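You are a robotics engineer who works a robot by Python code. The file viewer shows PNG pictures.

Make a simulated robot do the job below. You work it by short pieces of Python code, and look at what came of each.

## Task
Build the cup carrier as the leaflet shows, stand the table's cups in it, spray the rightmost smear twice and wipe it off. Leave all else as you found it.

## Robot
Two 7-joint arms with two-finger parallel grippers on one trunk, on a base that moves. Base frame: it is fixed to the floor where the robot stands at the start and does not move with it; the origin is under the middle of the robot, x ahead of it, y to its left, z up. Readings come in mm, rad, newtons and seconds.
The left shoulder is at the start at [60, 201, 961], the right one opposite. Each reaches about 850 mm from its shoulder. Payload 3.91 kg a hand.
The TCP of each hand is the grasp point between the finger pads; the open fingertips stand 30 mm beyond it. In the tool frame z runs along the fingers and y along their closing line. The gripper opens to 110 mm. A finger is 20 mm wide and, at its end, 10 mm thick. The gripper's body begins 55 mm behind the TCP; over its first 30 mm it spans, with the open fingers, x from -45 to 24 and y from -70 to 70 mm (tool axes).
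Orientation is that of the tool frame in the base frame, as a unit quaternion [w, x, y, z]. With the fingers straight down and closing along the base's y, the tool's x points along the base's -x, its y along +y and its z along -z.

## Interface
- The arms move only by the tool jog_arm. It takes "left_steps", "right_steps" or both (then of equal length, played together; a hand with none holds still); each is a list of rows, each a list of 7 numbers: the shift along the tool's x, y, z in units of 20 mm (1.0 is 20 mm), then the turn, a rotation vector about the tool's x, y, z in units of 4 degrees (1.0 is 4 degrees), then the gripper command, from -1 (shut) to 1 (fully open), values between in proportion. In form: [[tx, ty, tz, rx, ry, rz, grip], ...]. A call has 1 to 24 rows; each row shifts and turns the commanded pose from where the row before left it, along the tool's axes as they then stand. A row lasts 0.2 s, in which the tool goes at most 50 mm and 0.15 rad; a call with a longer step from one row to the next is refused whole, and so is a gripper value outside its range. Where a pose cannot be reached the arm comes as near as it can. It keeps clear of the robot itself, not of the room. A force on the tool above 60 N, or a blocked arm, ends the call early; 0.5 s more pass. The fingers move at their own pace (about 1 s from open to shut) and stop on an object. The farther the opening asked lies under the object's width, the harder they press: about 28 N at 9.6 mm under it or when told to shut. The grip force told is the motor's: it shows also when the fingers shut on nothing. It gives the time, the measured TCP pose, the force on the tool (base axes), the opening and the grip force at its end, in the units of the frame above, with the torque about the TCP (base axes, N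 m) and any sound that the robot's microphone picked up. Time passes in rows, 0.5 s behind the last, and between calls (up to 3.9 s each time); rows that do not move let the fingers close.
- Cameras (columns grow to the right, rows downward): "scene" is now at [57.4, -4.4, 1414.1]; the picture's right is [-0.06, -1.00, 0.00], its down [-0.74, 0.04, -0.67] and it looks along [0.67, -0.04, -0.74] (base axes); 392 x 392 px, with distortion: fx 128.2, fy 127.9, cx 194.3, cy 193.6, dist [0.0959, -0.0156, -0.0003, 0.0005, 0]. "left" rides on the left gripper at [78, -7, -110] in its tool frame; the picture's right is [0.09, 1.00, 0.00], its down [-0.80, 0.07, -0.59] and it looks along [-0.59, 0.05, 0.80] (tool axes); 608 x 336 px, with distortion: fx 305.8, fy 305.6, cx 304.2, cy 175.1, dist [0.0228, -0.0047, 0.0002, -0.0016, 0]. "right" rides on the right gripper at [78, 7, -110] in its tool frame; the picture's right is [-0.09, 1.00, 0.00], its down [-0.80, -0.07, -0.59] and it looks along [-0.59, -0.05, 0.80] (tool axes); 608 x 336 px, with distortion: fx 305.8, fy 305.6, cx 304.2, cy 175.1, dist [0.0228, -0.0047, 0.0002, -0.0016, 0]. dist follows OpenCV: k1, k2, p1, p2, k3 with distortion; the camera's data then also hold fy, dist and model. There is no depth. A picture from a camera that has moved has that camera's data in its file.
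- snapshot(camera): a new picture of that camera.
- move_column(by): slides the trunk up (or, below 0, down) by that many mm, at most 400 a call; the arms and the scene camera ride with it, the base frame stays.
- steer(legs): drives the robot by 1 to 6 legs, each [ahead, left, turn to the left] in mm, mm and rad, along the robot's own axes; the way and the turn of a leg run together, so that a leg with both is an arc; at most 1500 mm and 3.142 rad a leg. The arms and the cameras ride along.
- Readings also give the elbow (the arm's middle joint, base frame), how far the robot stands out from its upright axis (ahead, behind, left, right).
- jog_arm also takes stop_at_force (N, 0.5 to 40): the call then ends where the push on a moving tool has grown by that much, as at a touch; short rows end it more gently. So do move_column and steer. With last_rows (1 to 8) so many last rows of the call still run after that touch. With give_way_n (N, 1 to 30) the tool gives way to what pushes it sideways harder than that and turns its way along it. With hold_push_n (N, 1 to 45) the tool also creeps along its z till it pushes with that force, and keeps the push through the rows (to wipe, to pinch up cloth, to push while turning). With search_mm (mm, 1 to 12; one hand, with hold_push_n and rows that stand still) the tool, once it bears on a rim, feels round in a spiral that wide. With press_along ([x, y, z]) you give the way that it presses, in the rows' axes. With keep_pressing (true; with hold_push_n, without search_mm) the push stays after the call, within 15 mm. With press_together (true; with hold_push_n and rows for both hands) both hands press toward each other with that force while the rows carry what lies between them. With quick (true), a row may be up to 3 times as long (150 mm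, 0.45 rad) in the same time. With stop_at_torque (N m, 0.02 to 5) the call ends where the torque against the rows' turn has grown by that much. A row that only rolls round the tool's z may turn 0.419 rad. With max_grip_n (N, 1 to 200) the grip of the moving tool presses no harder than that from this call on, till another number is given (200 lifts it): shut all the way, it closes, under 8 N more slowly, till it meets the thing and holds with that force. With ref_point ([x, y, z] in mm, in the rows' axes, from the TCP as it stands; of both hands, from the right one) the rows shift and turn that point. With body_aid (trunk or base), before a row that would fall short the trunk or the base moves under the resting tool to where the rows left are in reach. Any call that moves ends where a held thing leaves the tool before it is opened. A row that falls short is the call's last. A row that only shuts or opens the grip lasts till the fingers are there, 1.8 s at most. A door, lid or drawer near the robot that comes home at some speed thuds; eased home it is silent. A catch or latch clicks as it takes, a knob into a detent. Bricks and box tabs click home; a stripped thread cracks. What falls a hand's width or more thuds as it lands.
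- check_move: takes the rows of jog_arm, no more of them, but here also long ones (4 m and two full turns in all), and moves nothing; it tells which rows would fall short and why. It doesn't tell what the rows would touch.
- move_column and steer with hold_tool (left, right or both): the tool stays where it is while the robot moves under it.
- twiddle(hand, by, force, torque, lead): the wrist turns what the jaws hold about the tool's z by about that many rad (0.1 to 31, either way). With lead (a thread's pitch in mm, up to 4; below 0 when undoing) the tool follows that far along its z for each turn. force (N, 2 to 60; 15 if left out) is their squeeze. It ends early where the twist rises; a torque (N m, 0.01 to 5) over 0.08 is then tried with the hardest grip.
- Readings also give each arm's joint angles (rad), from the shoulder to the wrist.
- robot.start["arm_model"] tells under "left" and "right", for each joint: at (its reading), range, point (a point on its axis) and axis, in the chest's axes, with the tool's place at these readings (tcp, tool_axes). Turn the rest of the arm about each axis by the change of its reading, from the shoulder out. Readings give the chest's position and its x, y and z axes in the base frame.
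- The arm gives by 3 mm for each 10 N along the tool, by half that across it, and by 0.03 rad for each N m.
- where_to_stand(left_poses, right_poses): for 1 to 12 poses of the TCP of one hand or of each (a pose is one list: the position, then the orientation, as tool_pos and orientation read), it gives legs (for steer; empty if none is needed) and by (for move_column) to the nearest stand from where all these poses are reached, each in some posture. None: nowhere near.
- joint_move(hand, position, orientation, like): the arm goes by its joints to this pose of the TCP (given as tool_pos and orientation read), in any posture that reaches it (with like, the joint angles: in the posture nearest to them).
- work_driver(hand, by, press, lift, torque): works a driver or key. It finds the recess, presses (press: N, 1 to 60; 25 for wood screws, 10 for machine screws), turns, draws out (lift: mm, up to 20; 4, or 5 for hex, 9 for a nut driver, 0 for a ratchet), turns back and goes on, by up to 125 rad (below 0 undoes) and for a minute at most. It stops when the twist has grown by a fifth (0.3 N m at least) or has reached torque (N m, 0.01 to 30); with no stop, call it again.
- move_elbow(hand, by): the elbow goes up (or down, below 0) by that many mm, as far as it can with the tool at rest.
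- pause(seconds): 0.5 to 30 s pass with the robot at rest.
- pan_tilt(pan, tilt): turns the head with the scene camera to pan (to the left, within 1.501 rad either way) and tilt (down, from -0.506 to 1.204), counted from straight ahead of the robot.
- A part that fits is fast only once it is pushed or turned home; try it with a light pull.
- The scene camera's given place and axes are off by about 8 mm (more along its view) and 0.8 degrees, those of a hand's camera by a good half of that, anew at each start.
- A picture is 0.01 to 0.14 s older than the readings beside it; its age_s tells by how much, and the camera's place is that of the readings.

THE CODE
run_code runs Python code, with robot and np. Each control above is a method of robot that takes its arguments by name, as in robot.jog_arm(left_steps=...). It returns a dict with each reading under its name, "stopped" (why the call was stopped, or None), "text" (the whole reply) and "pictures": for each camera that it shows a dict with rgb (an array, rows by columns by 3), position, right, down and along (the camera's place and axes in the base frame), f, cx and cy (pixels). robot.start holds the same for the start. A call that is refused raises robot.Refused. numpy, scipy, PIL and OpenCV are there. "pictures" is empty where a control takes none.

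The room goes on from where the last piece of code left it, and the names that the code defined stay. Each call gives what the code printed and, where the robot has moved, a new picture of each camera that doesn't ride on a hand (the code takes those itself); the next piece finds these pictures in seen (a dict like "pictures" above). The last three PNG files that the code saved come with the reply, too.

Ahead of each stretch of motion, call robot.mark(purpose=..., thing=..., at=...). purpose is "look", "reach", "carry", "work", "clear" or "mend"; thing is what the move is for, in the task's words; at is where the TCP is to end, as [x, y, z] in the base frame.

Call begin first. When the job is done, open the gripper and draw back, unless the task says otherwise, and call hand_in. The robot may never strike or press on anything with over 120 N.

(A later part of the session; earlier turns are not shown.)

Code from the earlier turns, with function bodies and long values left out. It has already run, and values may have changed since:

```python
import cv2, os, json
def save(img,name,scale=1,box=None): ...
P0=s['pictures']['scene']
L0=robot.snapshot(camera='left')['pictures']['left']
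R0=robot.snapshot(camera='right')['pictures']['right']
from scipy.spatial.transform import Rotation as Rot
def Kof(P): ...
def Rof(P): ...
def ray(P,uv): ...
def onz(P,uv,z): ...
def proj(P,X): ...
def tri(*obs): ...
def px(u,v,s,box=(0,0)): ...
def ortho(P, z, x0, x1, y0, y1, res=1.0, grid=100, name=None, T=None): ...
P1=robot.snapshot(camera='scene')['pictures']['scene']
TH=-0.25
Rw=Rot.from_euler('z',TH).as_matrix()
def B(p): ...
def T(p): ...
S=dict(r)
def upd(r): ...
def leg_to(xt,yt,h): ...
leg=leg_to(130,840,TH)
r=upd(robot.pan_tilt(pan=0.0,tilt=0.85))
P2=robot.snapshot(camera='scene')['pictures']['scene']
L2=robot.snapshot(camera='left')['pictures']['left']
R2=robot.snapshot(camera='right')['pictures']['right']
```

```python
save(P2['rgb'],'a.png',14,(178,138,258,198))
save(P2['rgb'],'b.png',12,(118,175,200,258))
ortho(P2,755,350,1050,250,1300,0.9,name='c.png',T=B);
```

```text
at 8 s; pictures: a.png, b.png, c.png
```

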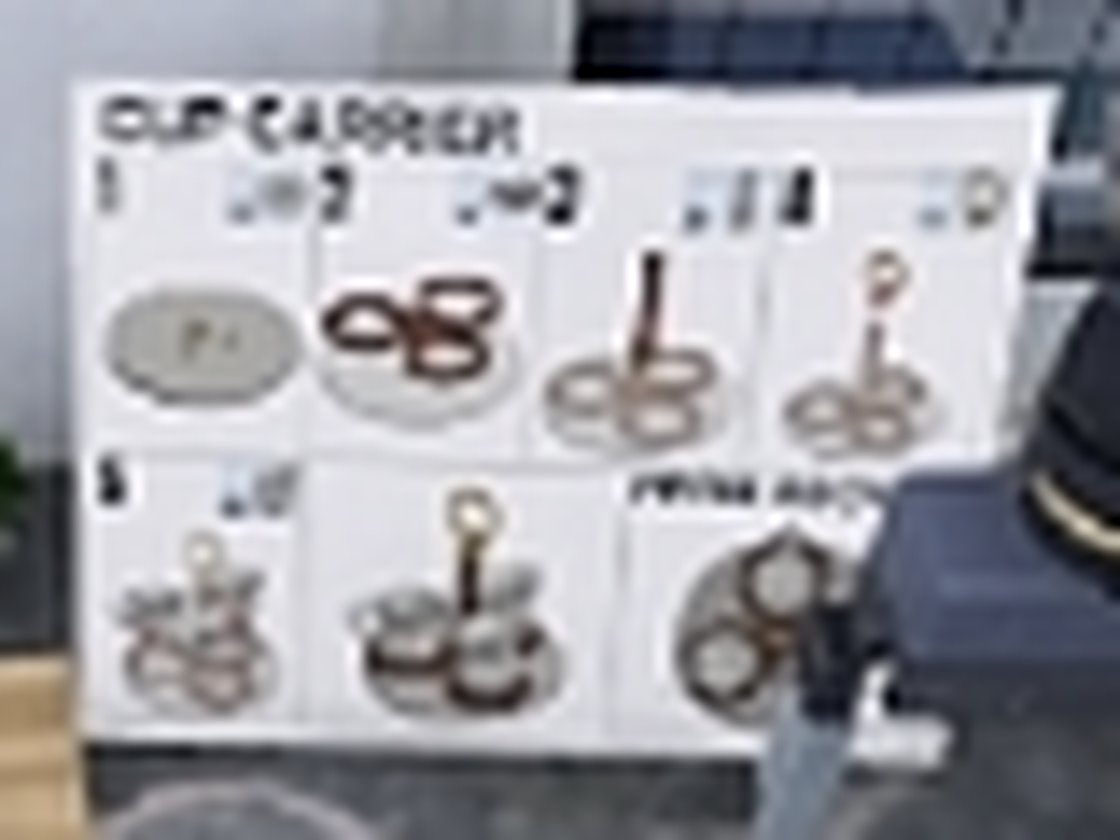

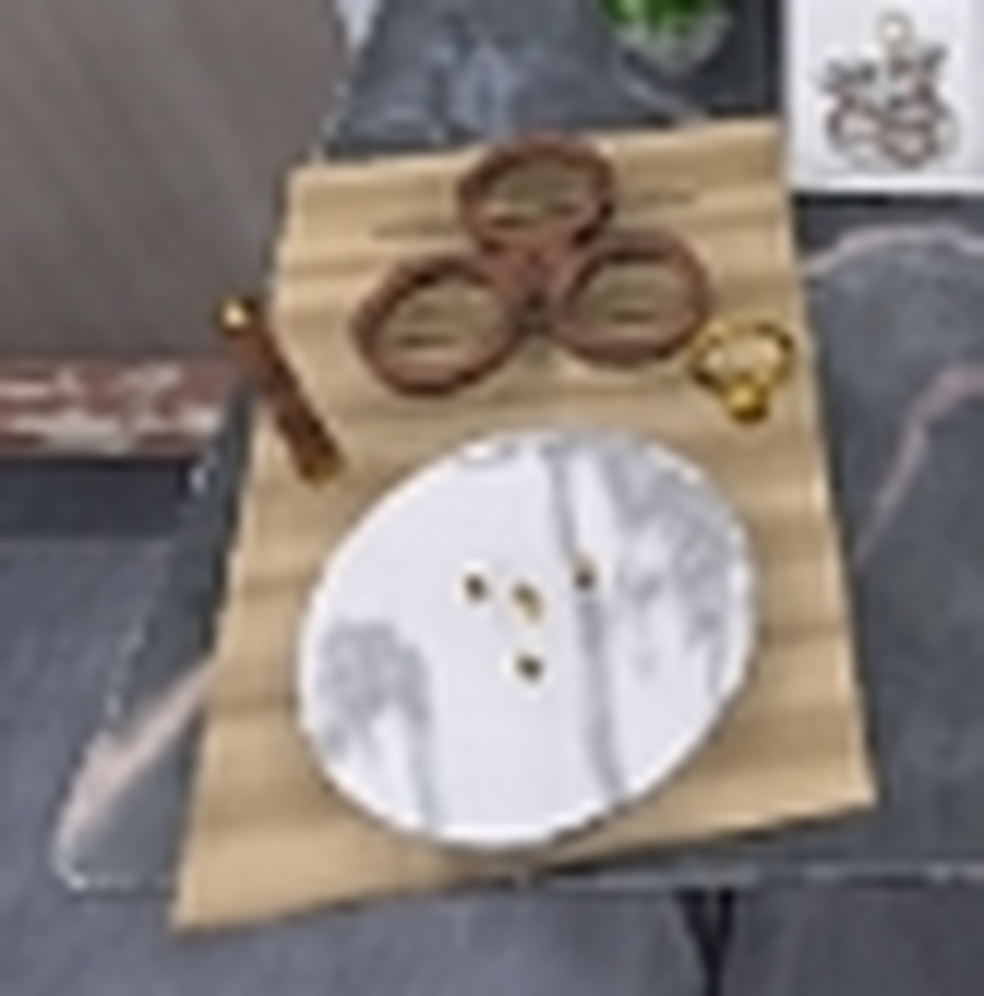

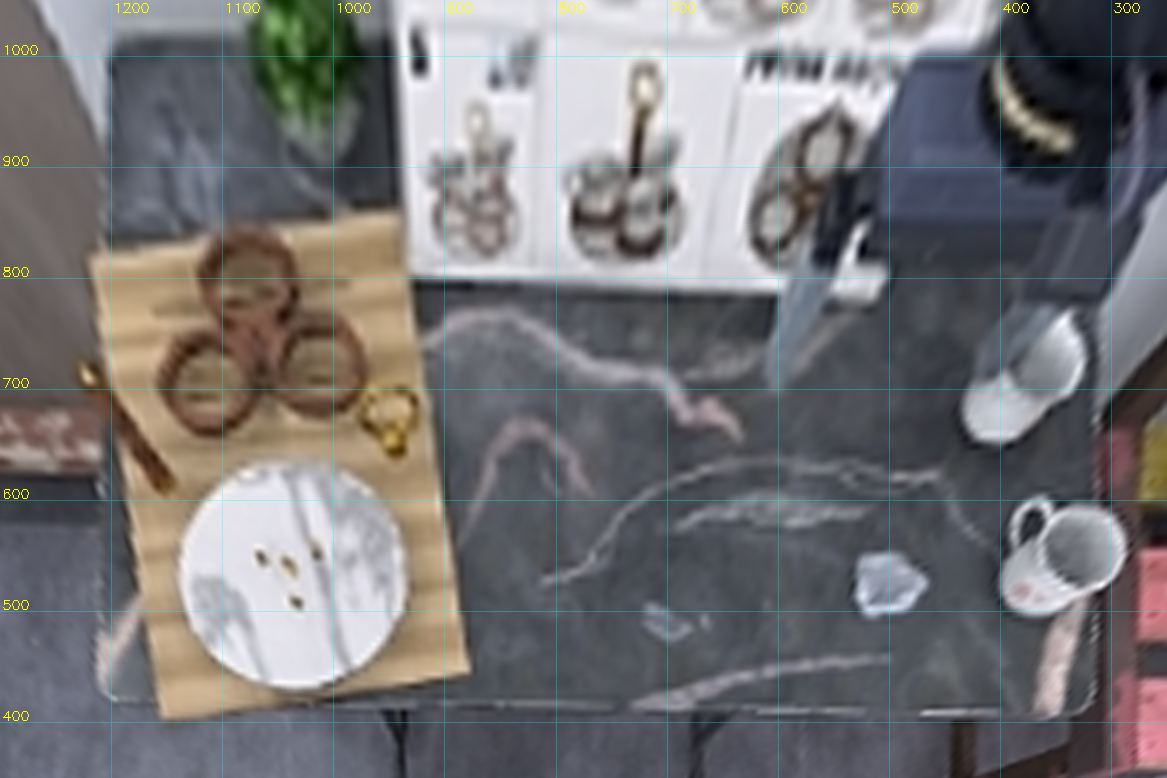

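```python
from scipy.spatial.transform import Slerp
RD=np.diag([-1.,1,-1])
def Rz(d): return Rot.from_euler('z',d,degrees=True).as_matrix()
def Ry(d): return Rot.from_euler('y',d,degrees=True).as_matrix()
def Rx(d): return Rot.from_euler('x',d,degrees=True).as_matrix()
def ori(yaw=0,pitch=0,roll=0): return Rz(yaw)@Ry(-pitch)@RD@Rz(roll)
def q2R(q): return Rot.from_quat([q[1],q[2],q[3],q[0]]).as_matrix()
def R2q(R): q=Rot.from_matrix(R).as_quat(); return [q[3],q[0],q[1],q[2]]
def pose(h): return T(S[h+'_tool_pos']), Rw.T@q2R(S[h+'_orientation'])
G={'left':110.,'right':110.}
def gcmd(w): return float(np.clip(w/55.-1,-1,1))
def tcam(P):
    Q=dict(P)
    for k in ['position','right','down','along']: Q[k]=T(P[k])
    return Q
def snap(c): return tcam(robot.snapshot(camera=c)['pictures'][c])
p0,p1,p2,l0,r0,l2,r2=[tcam(x) for x in (P0,P1,P2,L0,R0,L2,R2)]
def dense(h,wps,v,w,blend,start=None):
    p,R=start if start is not None else pose(h); g=G[h]
    Ps=[p];Rs=[R];Gs=[g];ts=[0.]
    for wp in wps:
        q=np.array(wp[0],float) if wp[0] is not None else Ps[-1]
        Rn=wp[1] if len(wp)>1 and wp[1] is not None else Rs[-1]
        gn=wp[2] if len(wp)>2 and wp[2] is not None else Gs[-1]
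        vv=wp[3] if len(wp)>3 else v
        d=max(np.linalg.norm(q-Ps[-1])/vv,Rot.from_matrix(Rs[-1].T@Rn).magnitude()/w,1e-3)
        Ps.append(q);Rs.append(Rn);Gs.append(gn);ts.append(ts[-1]+d)
    return np.array(ts),np.array(Ps),Rs,np.array(Gs)
def sample(D,n,blend):
    ts,Ps,Rs,Gs=D;L=ts[-1]
    wt=np.ones(n)
    if n>=4: wt[0]=0.55;wt[-1]=0.45
    if n>=7: wt[1]=0.9;wt[-2]=0.8
    s=np.clip(np.cumsum(wt)/wt.sum()*L,0,L); sl=Slerp(ts,Rot.from_matrix(Rs)); out=[]
    for x in s:
        b=min(blend,x,L-x); xs=np.clip(np.linspace(x-b,x+b,9),0,L)
        p=np.mean([[np.interp(u,ts,Ps[:,k]) for k in range(3)] for u in xs],0)
        out.append((p,sl(xs).mean().as_matrix(),float(np.interp(x,ts,Gs))))
    return out
def torows(h,seq,start=None):
    p,R=start if start is not None else pose(h);rows=[]
    for q,Rn,g in seq:
        rows.append([float(x) for x in list(R.T@(q-p)/20)+list(Rot.from_matrix(R.T@Rn).as_rotvec(degrees=True)/4)]+[gcmd(g)]);p,R=q,Rn
    return rows
def nrows(L):
    n=max(1,int(np.ceil(L-1e-6)))
    if n>=4: n=int(np.ceil(L+1.0))
    if n>=7: n=int(np.ceil(L+1.3))
    return n
def plan(left=None,right=None,v=42,w=0.13,blend=0.6,n=None,hold=0):
    Ds={h:dense(h,x,v,w,blend) for h,x in (('left',left),('right',right)) if x}
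    N=max([nrows(D[0][-1]) for D in Ds.values()]+[n or 1])
    seqs={h:sample(D,N,blend) for h,D in Ds.items()}
    for h in seqs: seqs[h]+= [seqs[h][-1]]*hold
    return {h+'_steps':torows(h,s) for h,s in seqs.items()},seqs
def stat(hs=('left','right')):
    for h in hs:
        p,R=pose(h)
        print(h,'p',p.round(1),'z',R[:,2].round(3),'yaw %.1f'%np.degrees(np.arctan2(-R[0,1],R[1,1])),'w',S[h+'_gripper_width'],'gf',S[h+'_grip_force'],'F',T(S[h+'_wrist_force']).round(1),'Tq',T(S[h+'_torque']).round(2),'q',S[h+'_joint angles'])
    print('t',S['time'],'stopped',S['stopped'],'chest',T(S['chest position']).round(1))
STD=set(robot.start.keys())
def extra(r):
    for l in r['text'].split('\n'):
        if l.split(':')[0] not in STD: print('  >>',l)
def jog(**kw):
    r=upd(robot.jog_arm(**kw));hs=[h for h in ('left','right') if h+'_steps' in kw]
    for h in hs: G[h]=(kw[h+'_steps'][-1][6]+1)*55
    extra(r);stat(hs);return r
def go(left=None,right=None,v=42,w=0.13,blend=0.6,n=None,hold=0,**kw):
    rows,_=plan(left,right,v,w,blend,n,hold);N=len(next(iter(rows.values())))
    k=int(np.ceil(N/24));m=int(np.ceil(N/k))
    for i in range(0,N,m):
        r=jog(**{a:b[i:i+m] for a,b in rows.items()},**kw)
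        if r['stopped']: break
    return r
def chk(left=None,right=None,**kw):
    rows,_=plan(left,right,**kw);N=len(next(iter(rows.values())))
    if N>24: rows,_=plan(left,right,v=42*N/20,w=0.13*N/20)
    r=robot.check_move(**rows);print(N,'rows:',r['text']);return r
def mark(purpose,thing,at): robot.mark(purpose=purpose,thing=thing,at=[float(x) for x in B(at)])
bx=(118,175)
print('post top',tri((p0,px(88,360,7,(25,110))),(p2,px(233,313,12,bx))))
print('post foot',tri((p0,px(205,466,7,(25,110))),(p2,px(325,468,12,bx))))
print('pin',tri((p0,px(260,515,7,(25,110))),(p2,px(585,577,12,bx))))
print('leaf TL',tri((p0,px(495,96,7,(25,110))),(p2,px(70,78,14,(178,138)))))
print('leaf TR',tri((p0,px(872,150,7,(25,110))),(p2,px(1062,90,14,(178,138)))))
print('leaf BR',tri((p0,px(870,448,7,(25,110))),(p2,px(948,760,14,(178,138)))))
def fl(u,v,s=2,box=(0,0)):
    a=px(u,v,s,box);return (607-a[0],335-a[1])
print('leaf BR',tri((p0,px(870,448,7,(25,110))),(r2,fl(728,265))))
print('pinL',tri((p2,px(475,586,12,bx)),(l2,fl(1120,522))))
print('handle foot',tri((p2,px(748,405,12,bx)),(r2,fl(105,460))))
chk(left=[([545,1075,984],ori(0))],right=[([590,660,990],ori(0,50))]);
```

```text
post top (array([ 614.976, 1154.739,  878.09 ]), [0.4, 0.4])
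post foot (array([ 613.882, 1150.867,  753.994]), [1.2, 1.2])
pin (array([ 543.797, 1010.516,  773.155]), [1.2, 1.2])
leaf TL (array([ 955.932,  925.989, 1014.898]), [1.6, 1.6])
leaf TR (array([ 928.792,  502.858, 1018.248]), [0.4, 0.4])
leaf BR (array([774.563, 512.053, 762.436]), [1.8, 1.8])
leaf BR (array([773.29 , 513.723, 758.212]), [2.2, 2.2])
pinL (array([ 533.584, 1057.234,  780.553]), [1.1, 1.1])
handle foot (array([631.679, 941.606, 778.813]), [1.0, 1.0])
9 rows: every row is in reach
at 8 s; pictures: scene
```

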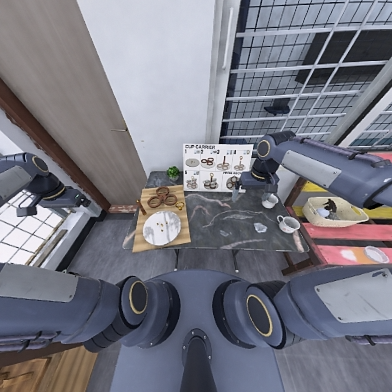

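```python
mark('look','leaflet',[692,660,1040])
go(left=[([545,1075,975],ori(0))],right=[([692,660,1040],ori(0,29))])
l3=snap('left');r3=snap('right');p3=snap('scene')
def up(P): return P['rgb'][::-1,::-1]
save(up(l3),'a.png',2.5);save(up(r3),'b.png',3.5,(80,95,530,336))
```

```text
>> left joints allow a turn about the tool's z of: [3.491, -2.793]
  >> right joints allow a turn about the tool's z of: [2.793, -3.491]
left p [ 548.4 1075.8  975.9] z [ 0.002  0.    -1.   ] yaw 0.2 w 110.0 gf 0.0 F [-0.6  0.2 -0.3] Tq [0.01 0.   0.01] q [-0.037, 0.194, 0.152, 1.766, -0.393, 1.271, 0.332]
right p [ 692.3  661.7 1040.1] z [ 0.487 -0.005 -0.874] yaw -0.1 w 109.8 gf 0.0 F [-0.5 -0.9  0.5] Tq [ 0.02 -0.    0.  ] q [-0.195, 0.323, 0.056, 1.51, -0.559, 0.934, 0.398]
t 10.0 stopped None chest [136.3 859.9 959.5]
at 10 s; pictures: scene, a.png, b.png
```

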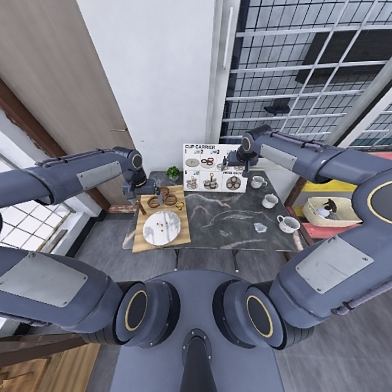

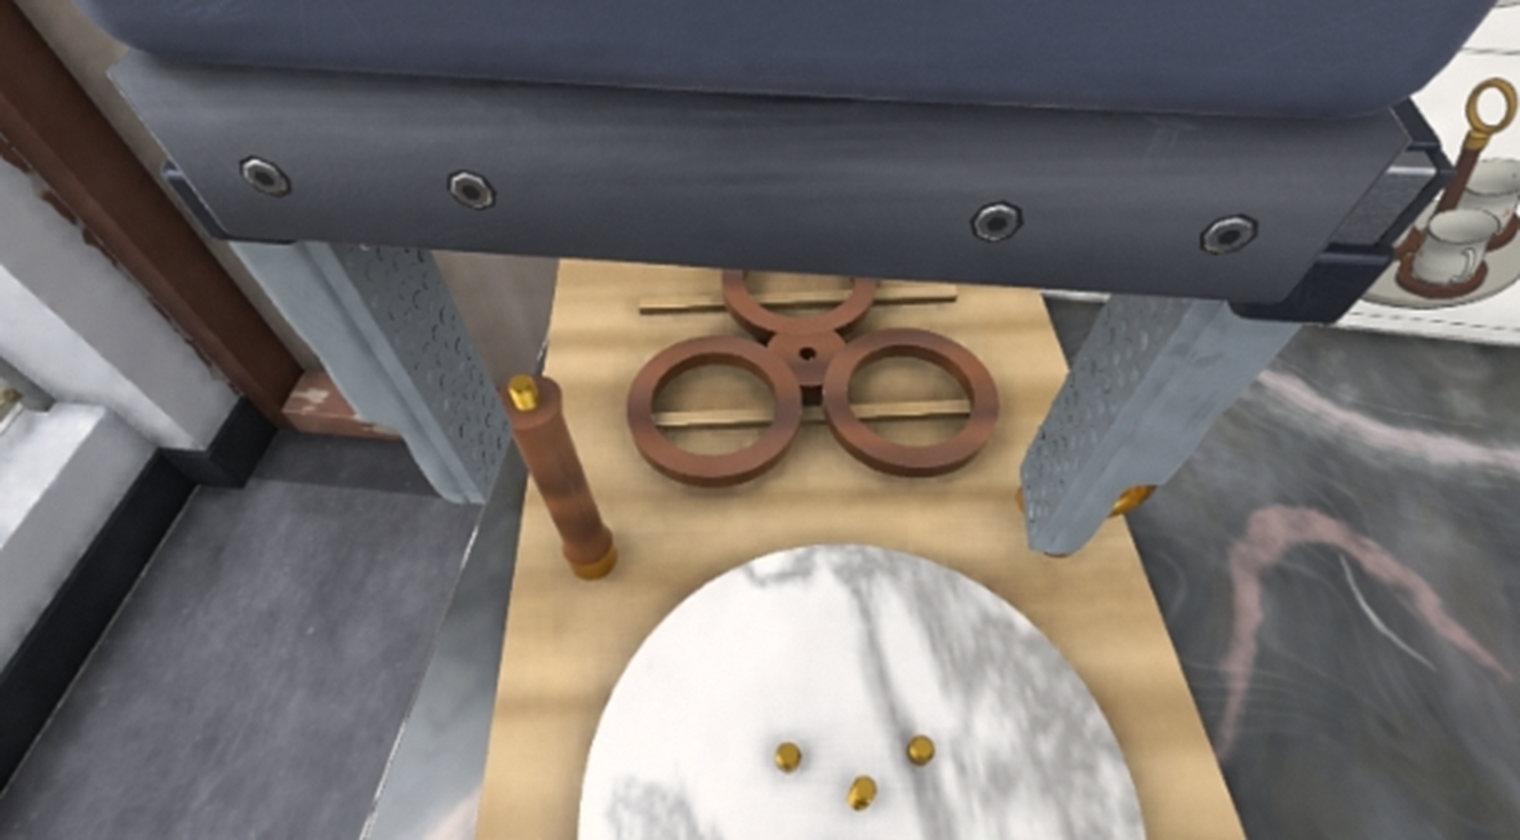

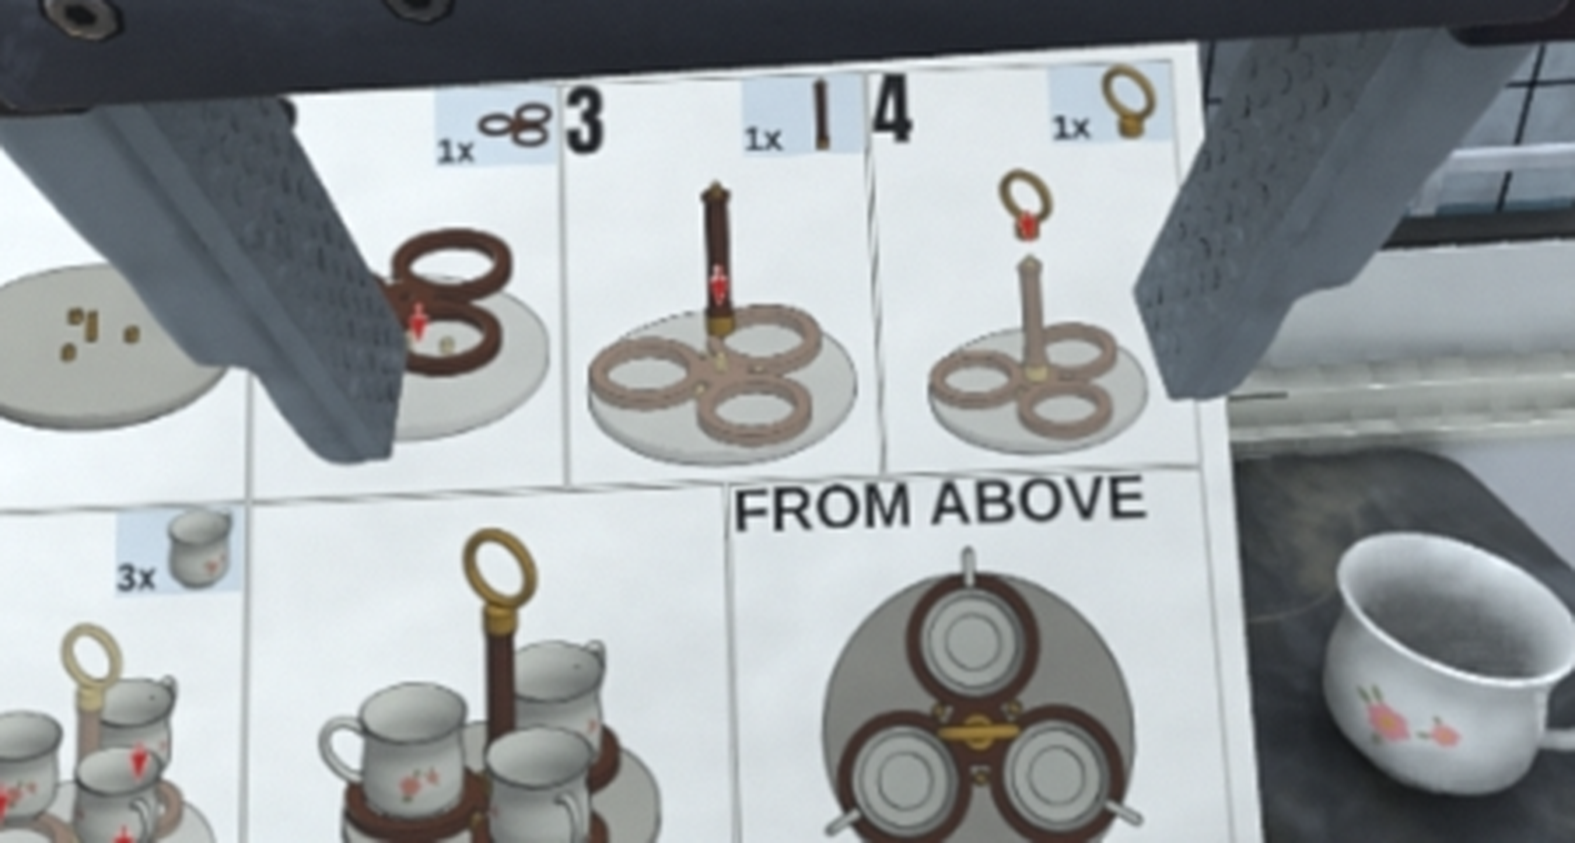

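```python
save(up(r3),'a.png',8,(240,110,430,240))
save(up(r3),'b.png',5,(0,200,300,336))
save(up(l3),'c.png',6,(185,95,415,245))
```

```text
at 10 s; pictures: a.png, b.png, c.png
```

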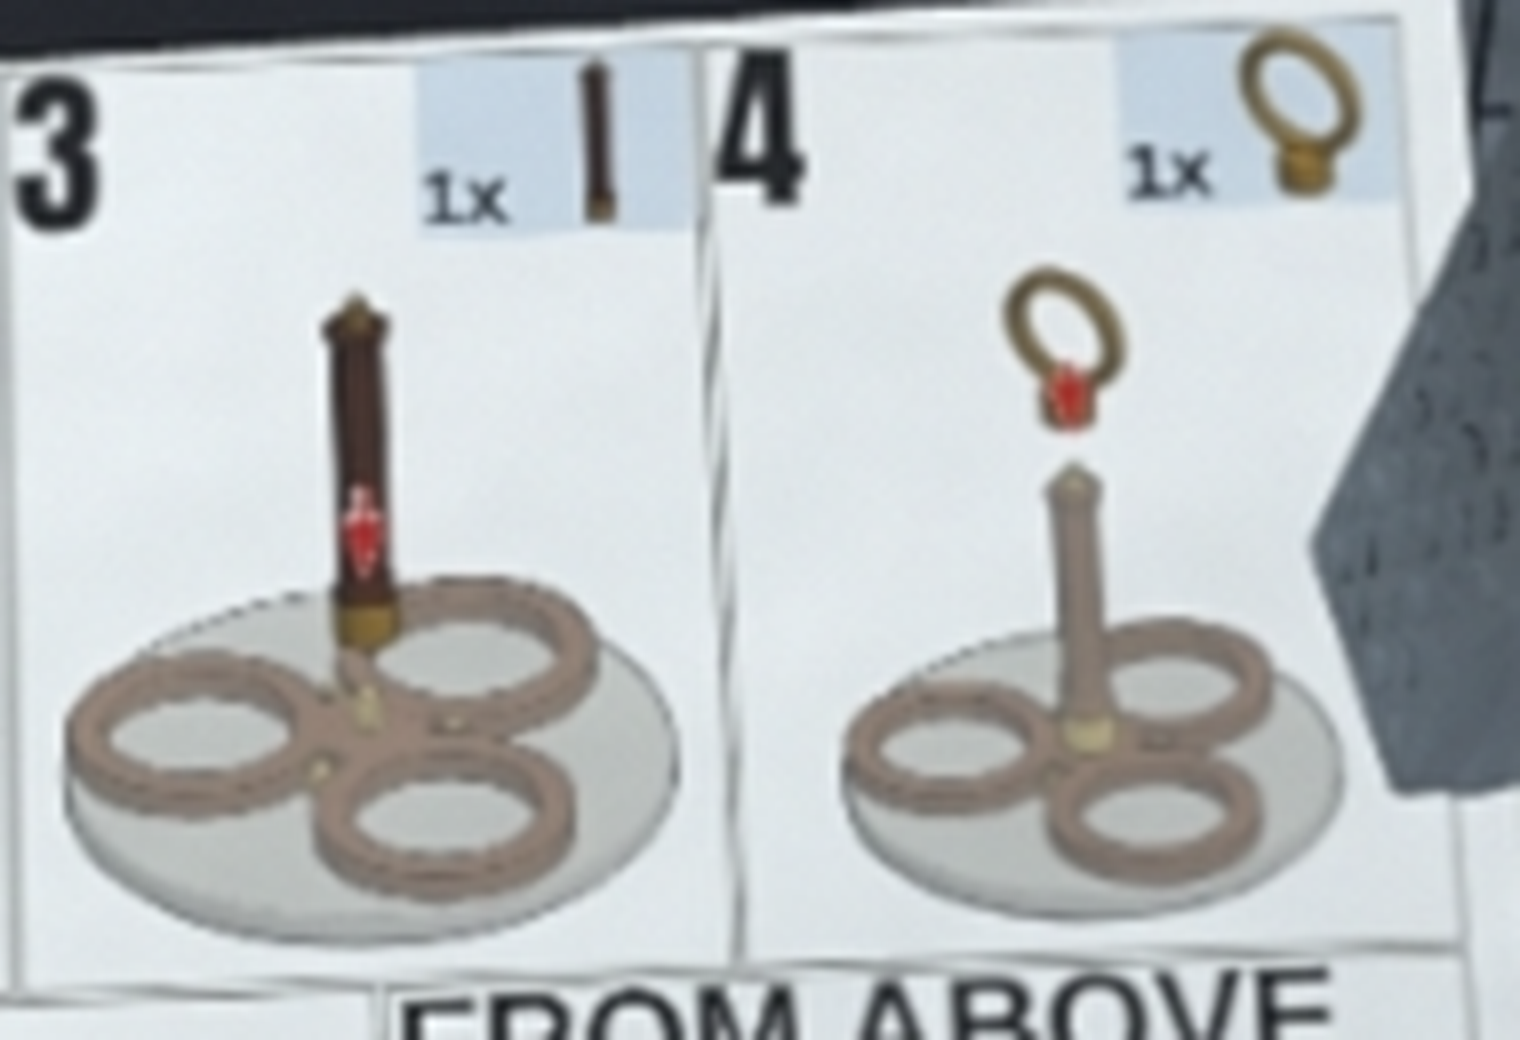

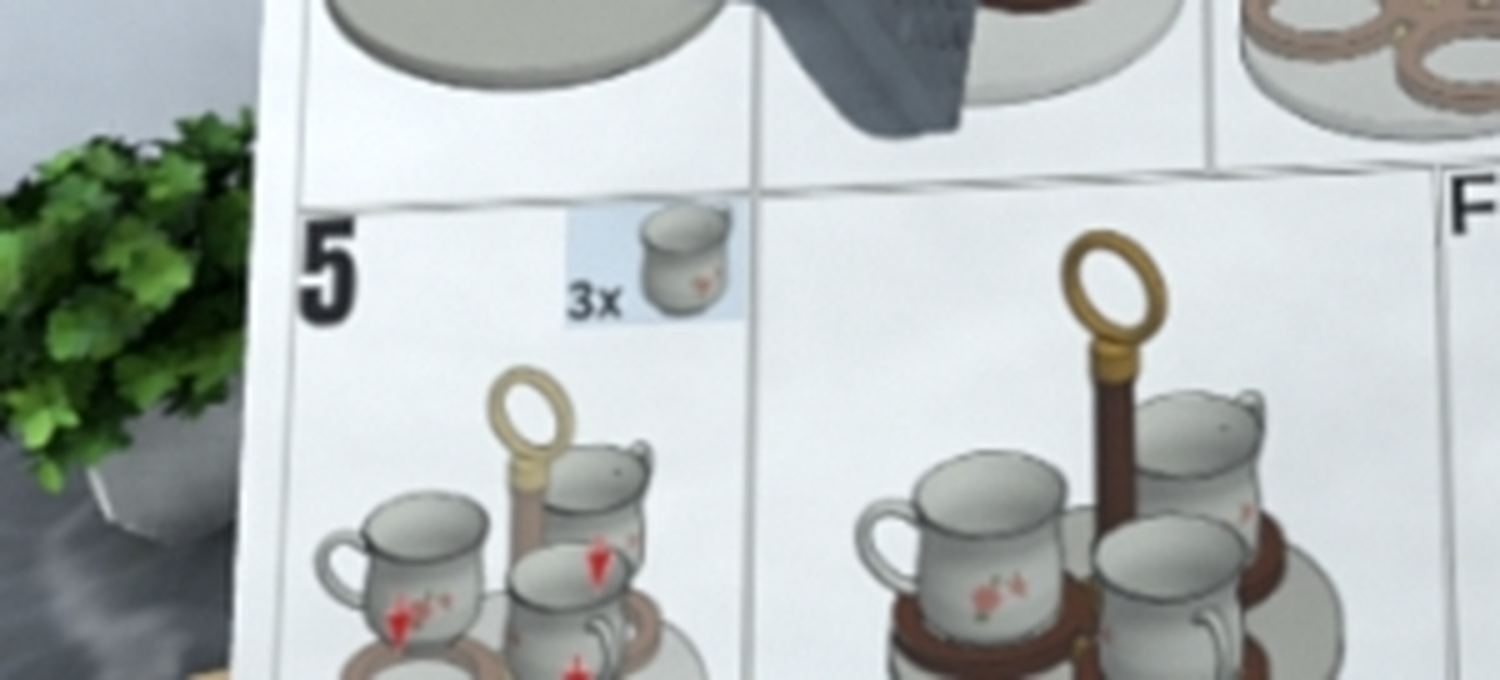

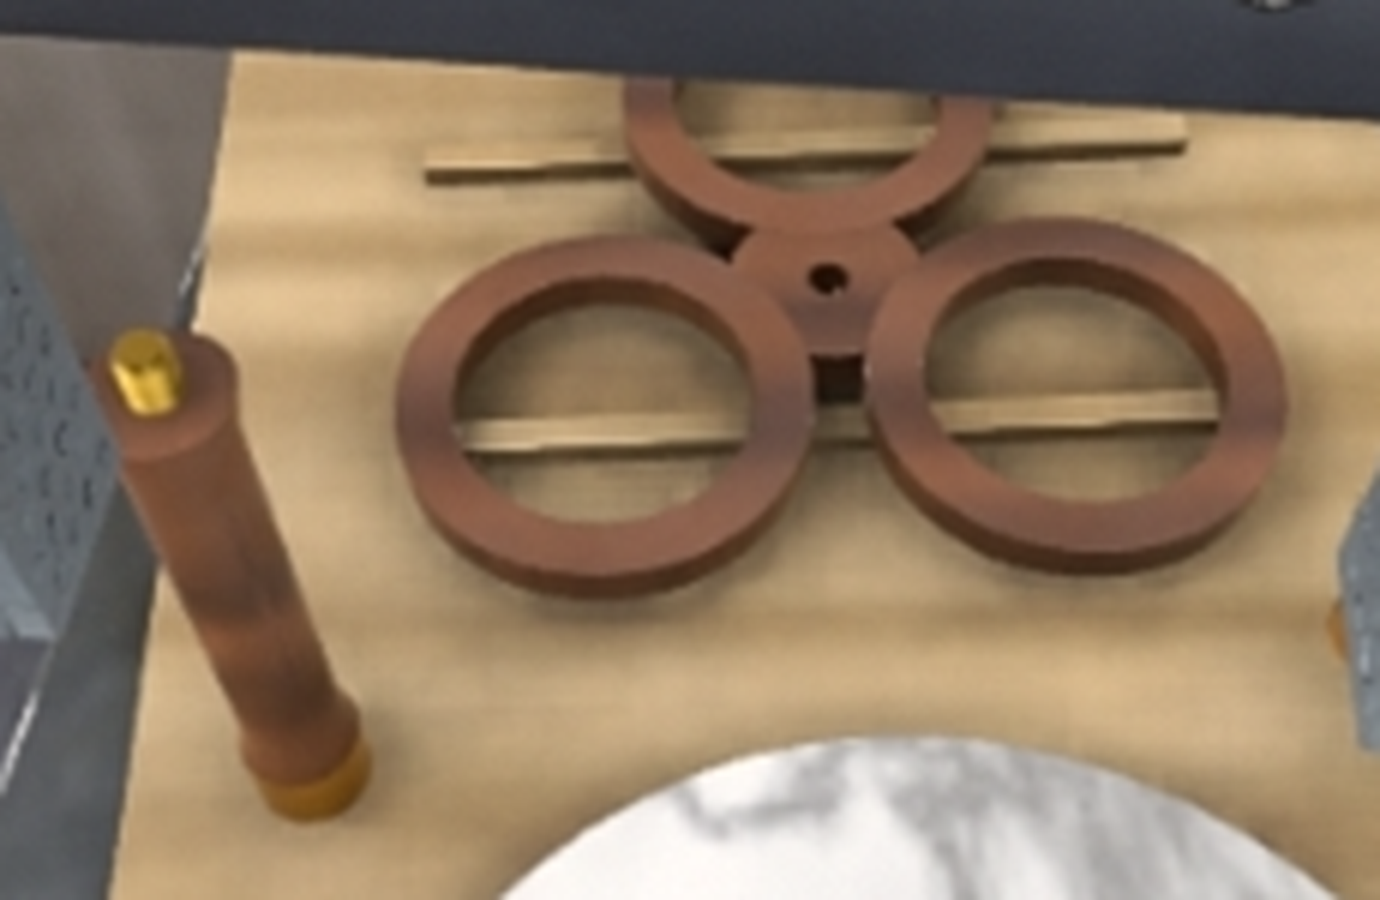

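```python
print('pinL top',tri((l3,fl(788,756,2.5)),(l2,fl(1124,522))))
print('hub',tri((l3,fl(828,277,6,(185,95))),(p2,px(535,272,12,bx))))
print('stick end',tri((l3,fl(1185,138,6,(185,95))),(r2,fl(127,289))))
ortho(l3,775,480,830,920,1200,0.33,grid=20,name='a.png');
save(up(l2),'b.png',6,(440,90,608,336))
save(up(r2),'c.png',8,(0,110,130,260))
```

```text
pinL top (array([ 529.589, 1063.658,  790.266]), [0.9, 0.9])
hub (array([ 738.932, 1066.963,  762.077]), [3.8, 3.8])
stick end (array([781.45 , 985.674, 772.333]), [3.2, 3.2])
at 10 s; pictures: a.png, b.png, c.png
```

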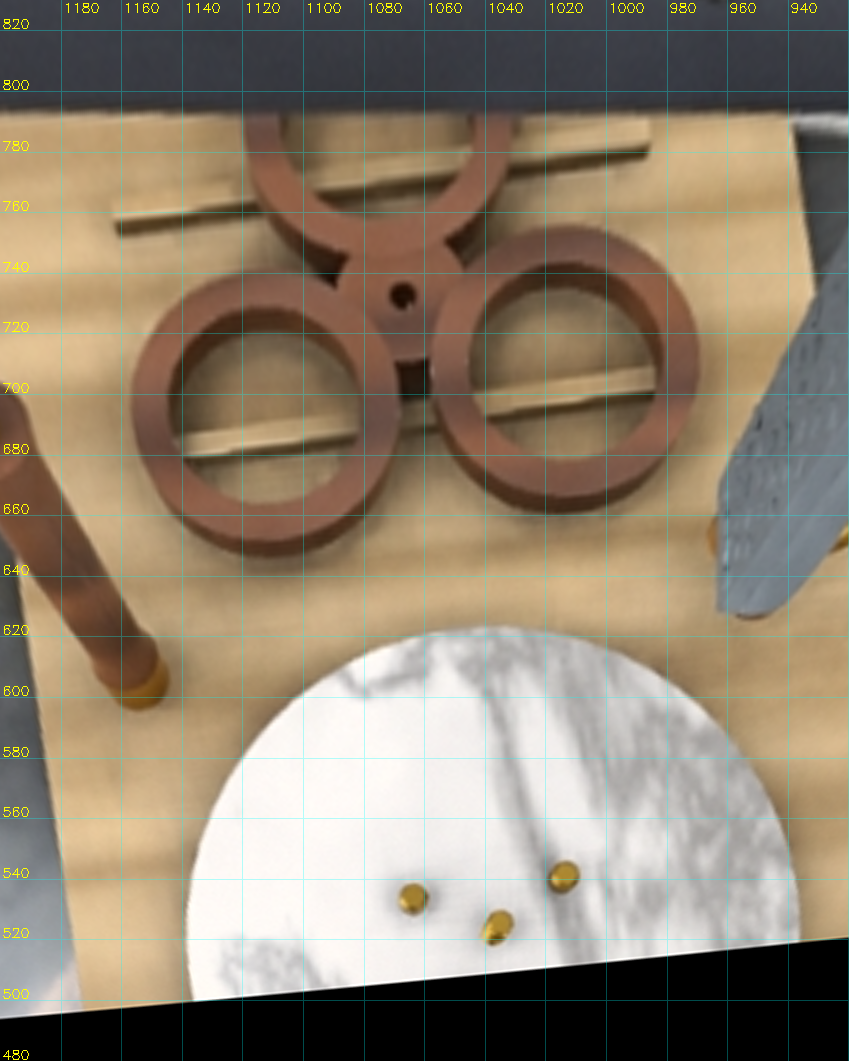

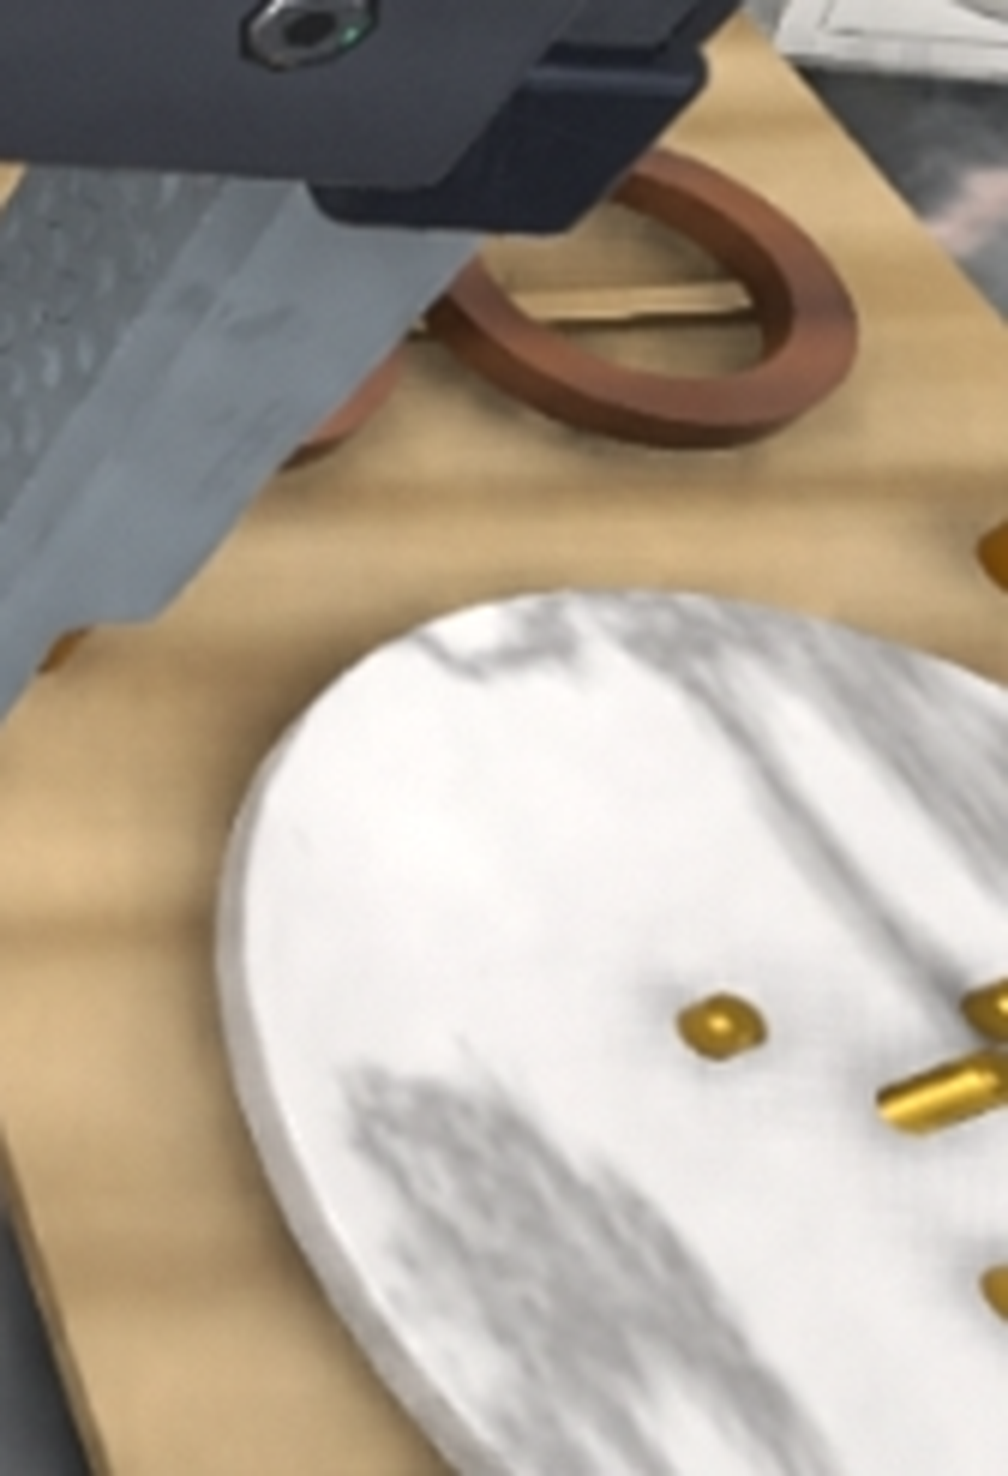

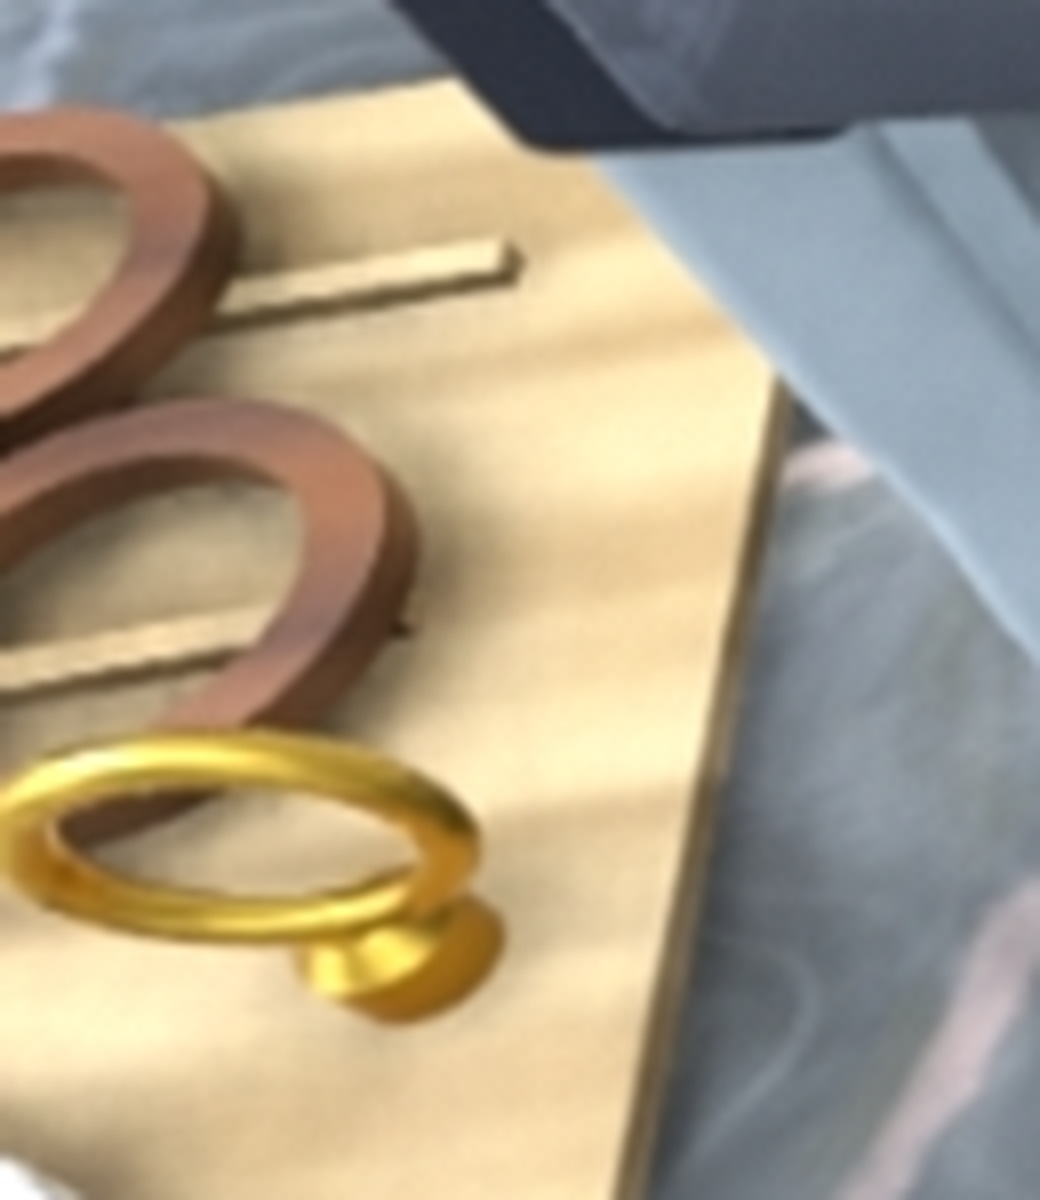

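```python
def hsnap(h):
    P=snap(h);P['tp'],P['tR']=pose(h);P['hand']=h;P['w']=S[h+'_gripper_width'];return P
l3b=hsnap('left');r3b=hsnap('right')
MOUNT={}
for P in (l3b,r3b):
    MOUNT[P['hand']]=(P['tR'].T@(P['position']-P['tp']),P['tR'].T@Rof(P));print(MOUNT[P['hand']])
print(l3['position'],l3b['position'],np.abs(l3['rgb'].astype(float)-l3b['rgb']).mean())
for z in (780,785,790):
    a=onz(l3,fl(605,402,6,(185,95)),z);b=onz(l3,fl(1076,380,6,(185,95)),z);print(z,a,b,(a+b)/2)
mark('reach','ring holder',[698,1062,865])
go(left=[([698,1062,865],ori(8.2),66)])
l4=hsnap('left');save(up(l4),'a.png',2.5)
```

```text
(array([  80.386,   -7.074, -111.062]), array([[ 0.09 , -0.8  , -0.593],
       [ 0.996,  0.072,  0.054],
       [-0.001, -0.595,  0.803]]))
(array([  78.169,    5.927, -109.965]), array([[-0.089, -0.8  , -0.593],
       [ 0.996, -0.072, -0.052],
       [-0.001, -0.595,  0.804]]))
[ 467.804 1068.452 1086.8  ] [ 467.804 1068.452 1086.8  ] 6.558187460839599
780 [ 690.435 1111.393  780.   ] [ 705.229 1014.06   780.   ] [ 697.832 1062.727  780.   ]
785 [ 686.807 1110.693  785.   ] [ 701.36  1014.946  785.   ] [ 694.084 1062.82   785.   ]
790 [ 683.179 1109.994  790.   ] [ 697.491 1015.833  790.   ] [ 690.335 1062.913  790.   ]
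  >> left joints allow a turn about the tool's z of: [3.665, -3.491]
left p [ 694.5 1059.1  863.2] z [-0.002 -0.    -1.   ] yaw 8.1 w 66.5 gf 0.1 F [ 0.2 -1.3  0.3] Tq [ 0.01  0.04 -0.01] q [-0.024, 0.724, 0.073, 1.347, -0.44, 1.138, 0.431]
t 11.8 stopped None chest [136.1 860.  960.7]
at 12 s; pictures: scene, a.png
```

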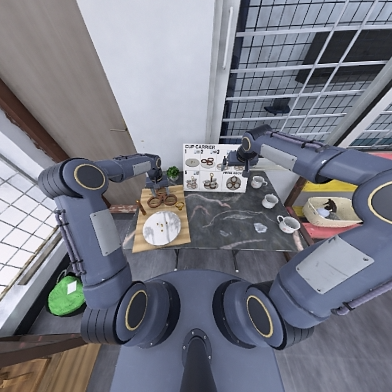

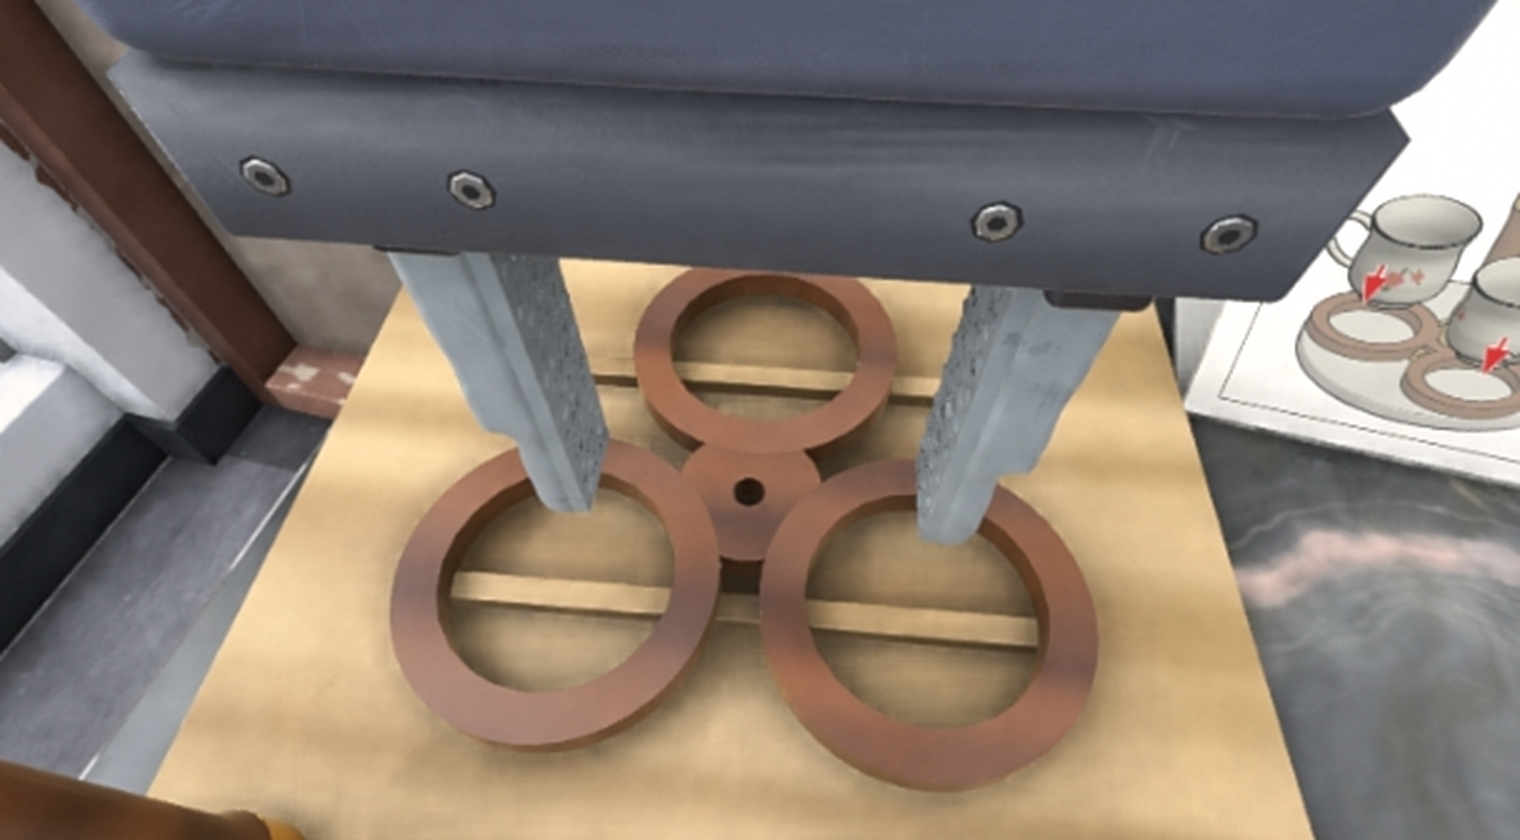

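```python
M0={'left':np.array([78,-7,-110.]),'right':np.array([78,7,-110.])}
def tcp_from_cam(P,h):
    R=Rof(P)@MOUNT[h][1].T; return P['position']-R@M0[h],R
for P in (l0,l2,l3,l4):
    p,R=tcp_from_cam(P,'left');print(p,R[:,2],np.degrees(np.arctan2(-R[0,1],R[1,1])))
print(T([346.0, 460.0, 983.9]),T([796.0, 1155.6, 983.4]),l3b['tp'],l4['tp'])
for P in (r0,r2,r3):
    p,R=tcp_from_cam(P,'right');print(p,R[:,2],np.degrees(np.arctan2(-R[0,1],R[1,1])))
print(T([388.8, -216.8, 1026.7]),T([664.4, 489.3, 1027.5]),r3b['tp'],pose('right')[0],tcp_from_cam(snap('right'),'right')[0])
s=robot.snapshot(camera='left');print(s['text'],s['taken'])
print(tri((l3,fl(828,277,6,(185,95))),(l4,fl(749,492,2.5))))
print(os.listdir('.'))
```

```text
[222.886 529.521 986.296] [-0.001 -0.004 -1.   ] 14.194659417705894
[ 484.581 1315.76   985.394] [-0.002 -0.003 -1.   ] -0.5687527605923106
[ 545.998 1075.735  976.957] [ 0.002  0.    -1.   ] 0.18767878104217184
[ 695.32  1058.206  865.842] [-0.    -0.002 -1.   ] 7.957653789006901
[221.438 531.301 983.9  ] [ 485.354 1316.609  983.4  ] [ 548.386 1075.818  975.9  ] [ 694.454 1059.137  863.2  ]
[ 431.948 -113.822 1028.227] [-0.002 -0.001 -1.   ] 14.414755577109451
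[ 522.373  639.161 1028.291] [-0.003 -0.001 -1.   ] -0.32160146955778046
[ 692.194  660.581 1039.993] [ 0.487 -0.005 -0.874] -0.11837817281546405
[ 430.35 -113.87 1026.7 ] [ 522.691  638.464 1027.5  ] [ 692.327  661.654 1040.1  ] [ 692.374  661.872 1040.4  ] [ 692.197  660.805 1040.298]
taken 
(array([ 723.965, 1067.371,  785.643]), [0.2, 0.2])
['now.json', '.link', '.new', 'a.png', '.mark', 'c.png', '.shown', 'printed.txt', 'pics', 'b.png']
at 12 s; pictures: none, as the robot has not moved
```

```python
CAL={h:(M0[h].copy(),MOUNT[h][1].copy()) for h in M0}
def camat(P,h,p=np.zeros(3),R=np.eye(3)):
    Q=dict(P);Q['position']=p+R@CAL[h][0];C=R@CAL[h][1];Q['right'],Q['down'],Q['along']=C[:,0],C[:,1],C[:,2];return Q
def overlay(P,curves,name,scale,box,flip=True,cols=None,ret=False,gain=1.0):
    img=P['rgb'][::-1,::-1] if flip else P['rgb'];H,W=img.shape[:2]
    im=cv2.resize(np.ascontiguousarray(img[box[1]:box[3],box[0]:box[2]]),None,fx=scale,fy=scale,interpolation=cv2.INTER_CUBIC)
    if gain!=1: im=np.clip(im*float(gain),0,255).astype('u1')
    for i,c in enumerate(curves):
        uv=proj(P,c)
        if flip: uv=np.array([W-1,H-1])-uv
        q=((uv-np.array(box[:2])+0.5)*scale-0.5);q=np.clip(q,-1e5,1e5);col=cols[i] if cols else (0,255,0)
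        if len(q)==1: cv2.drawMarker(im,tuple(int(round(x)) for x in q[0]),col,cv2.MARKER_CROSS,14,1)
        else: cv2.polylines(im,[np.round(q*16).astype(np.int32)],False,col,1,cv2.LINE_AA,4)
    if name: save(im,name)
    if ret: return im
def fingers(w):
    cs=[]
    for s in (1,-1):
        cs.append([[10,s*w/2,-30],[10,s*w/2,30],[-10,s*w/2,30],[-10,s*w/2,-30]]);cs.append([[10,s*w/2,30],[10,s*(w/2+10),30]])
    return cs
a=overlay(camat(L0,'left'),fingers(110),None,6,(110,90,230,230),ret=True);b=overlay(camat(L0,'left'),fingers(110),None,6,(385,90,505,230),ret=True)
save(np.hstack([a,b]),'a.png')
a=overlay(camat(l4,'left'),fingers(66.2),None,6,(150,90,270,230),ret=True);b=overlay(camat(l4,'left'),fingers(66.2),None,6,(345,90,465,230),ret=True)
save(np.hstack([a,b]),'b.png')
a=overlay(camat(r3,'right'),fingers(110),None,6,(100,100,220,240),ret=True);b=overlay(camat(r3,'right'),fingers(110),None,6,(385,90,505,230),ret=True)
save(np.hstack([a,b]),'c.png')
```

```text
at 12 s; pictures: a.png, b.png, c.png
```

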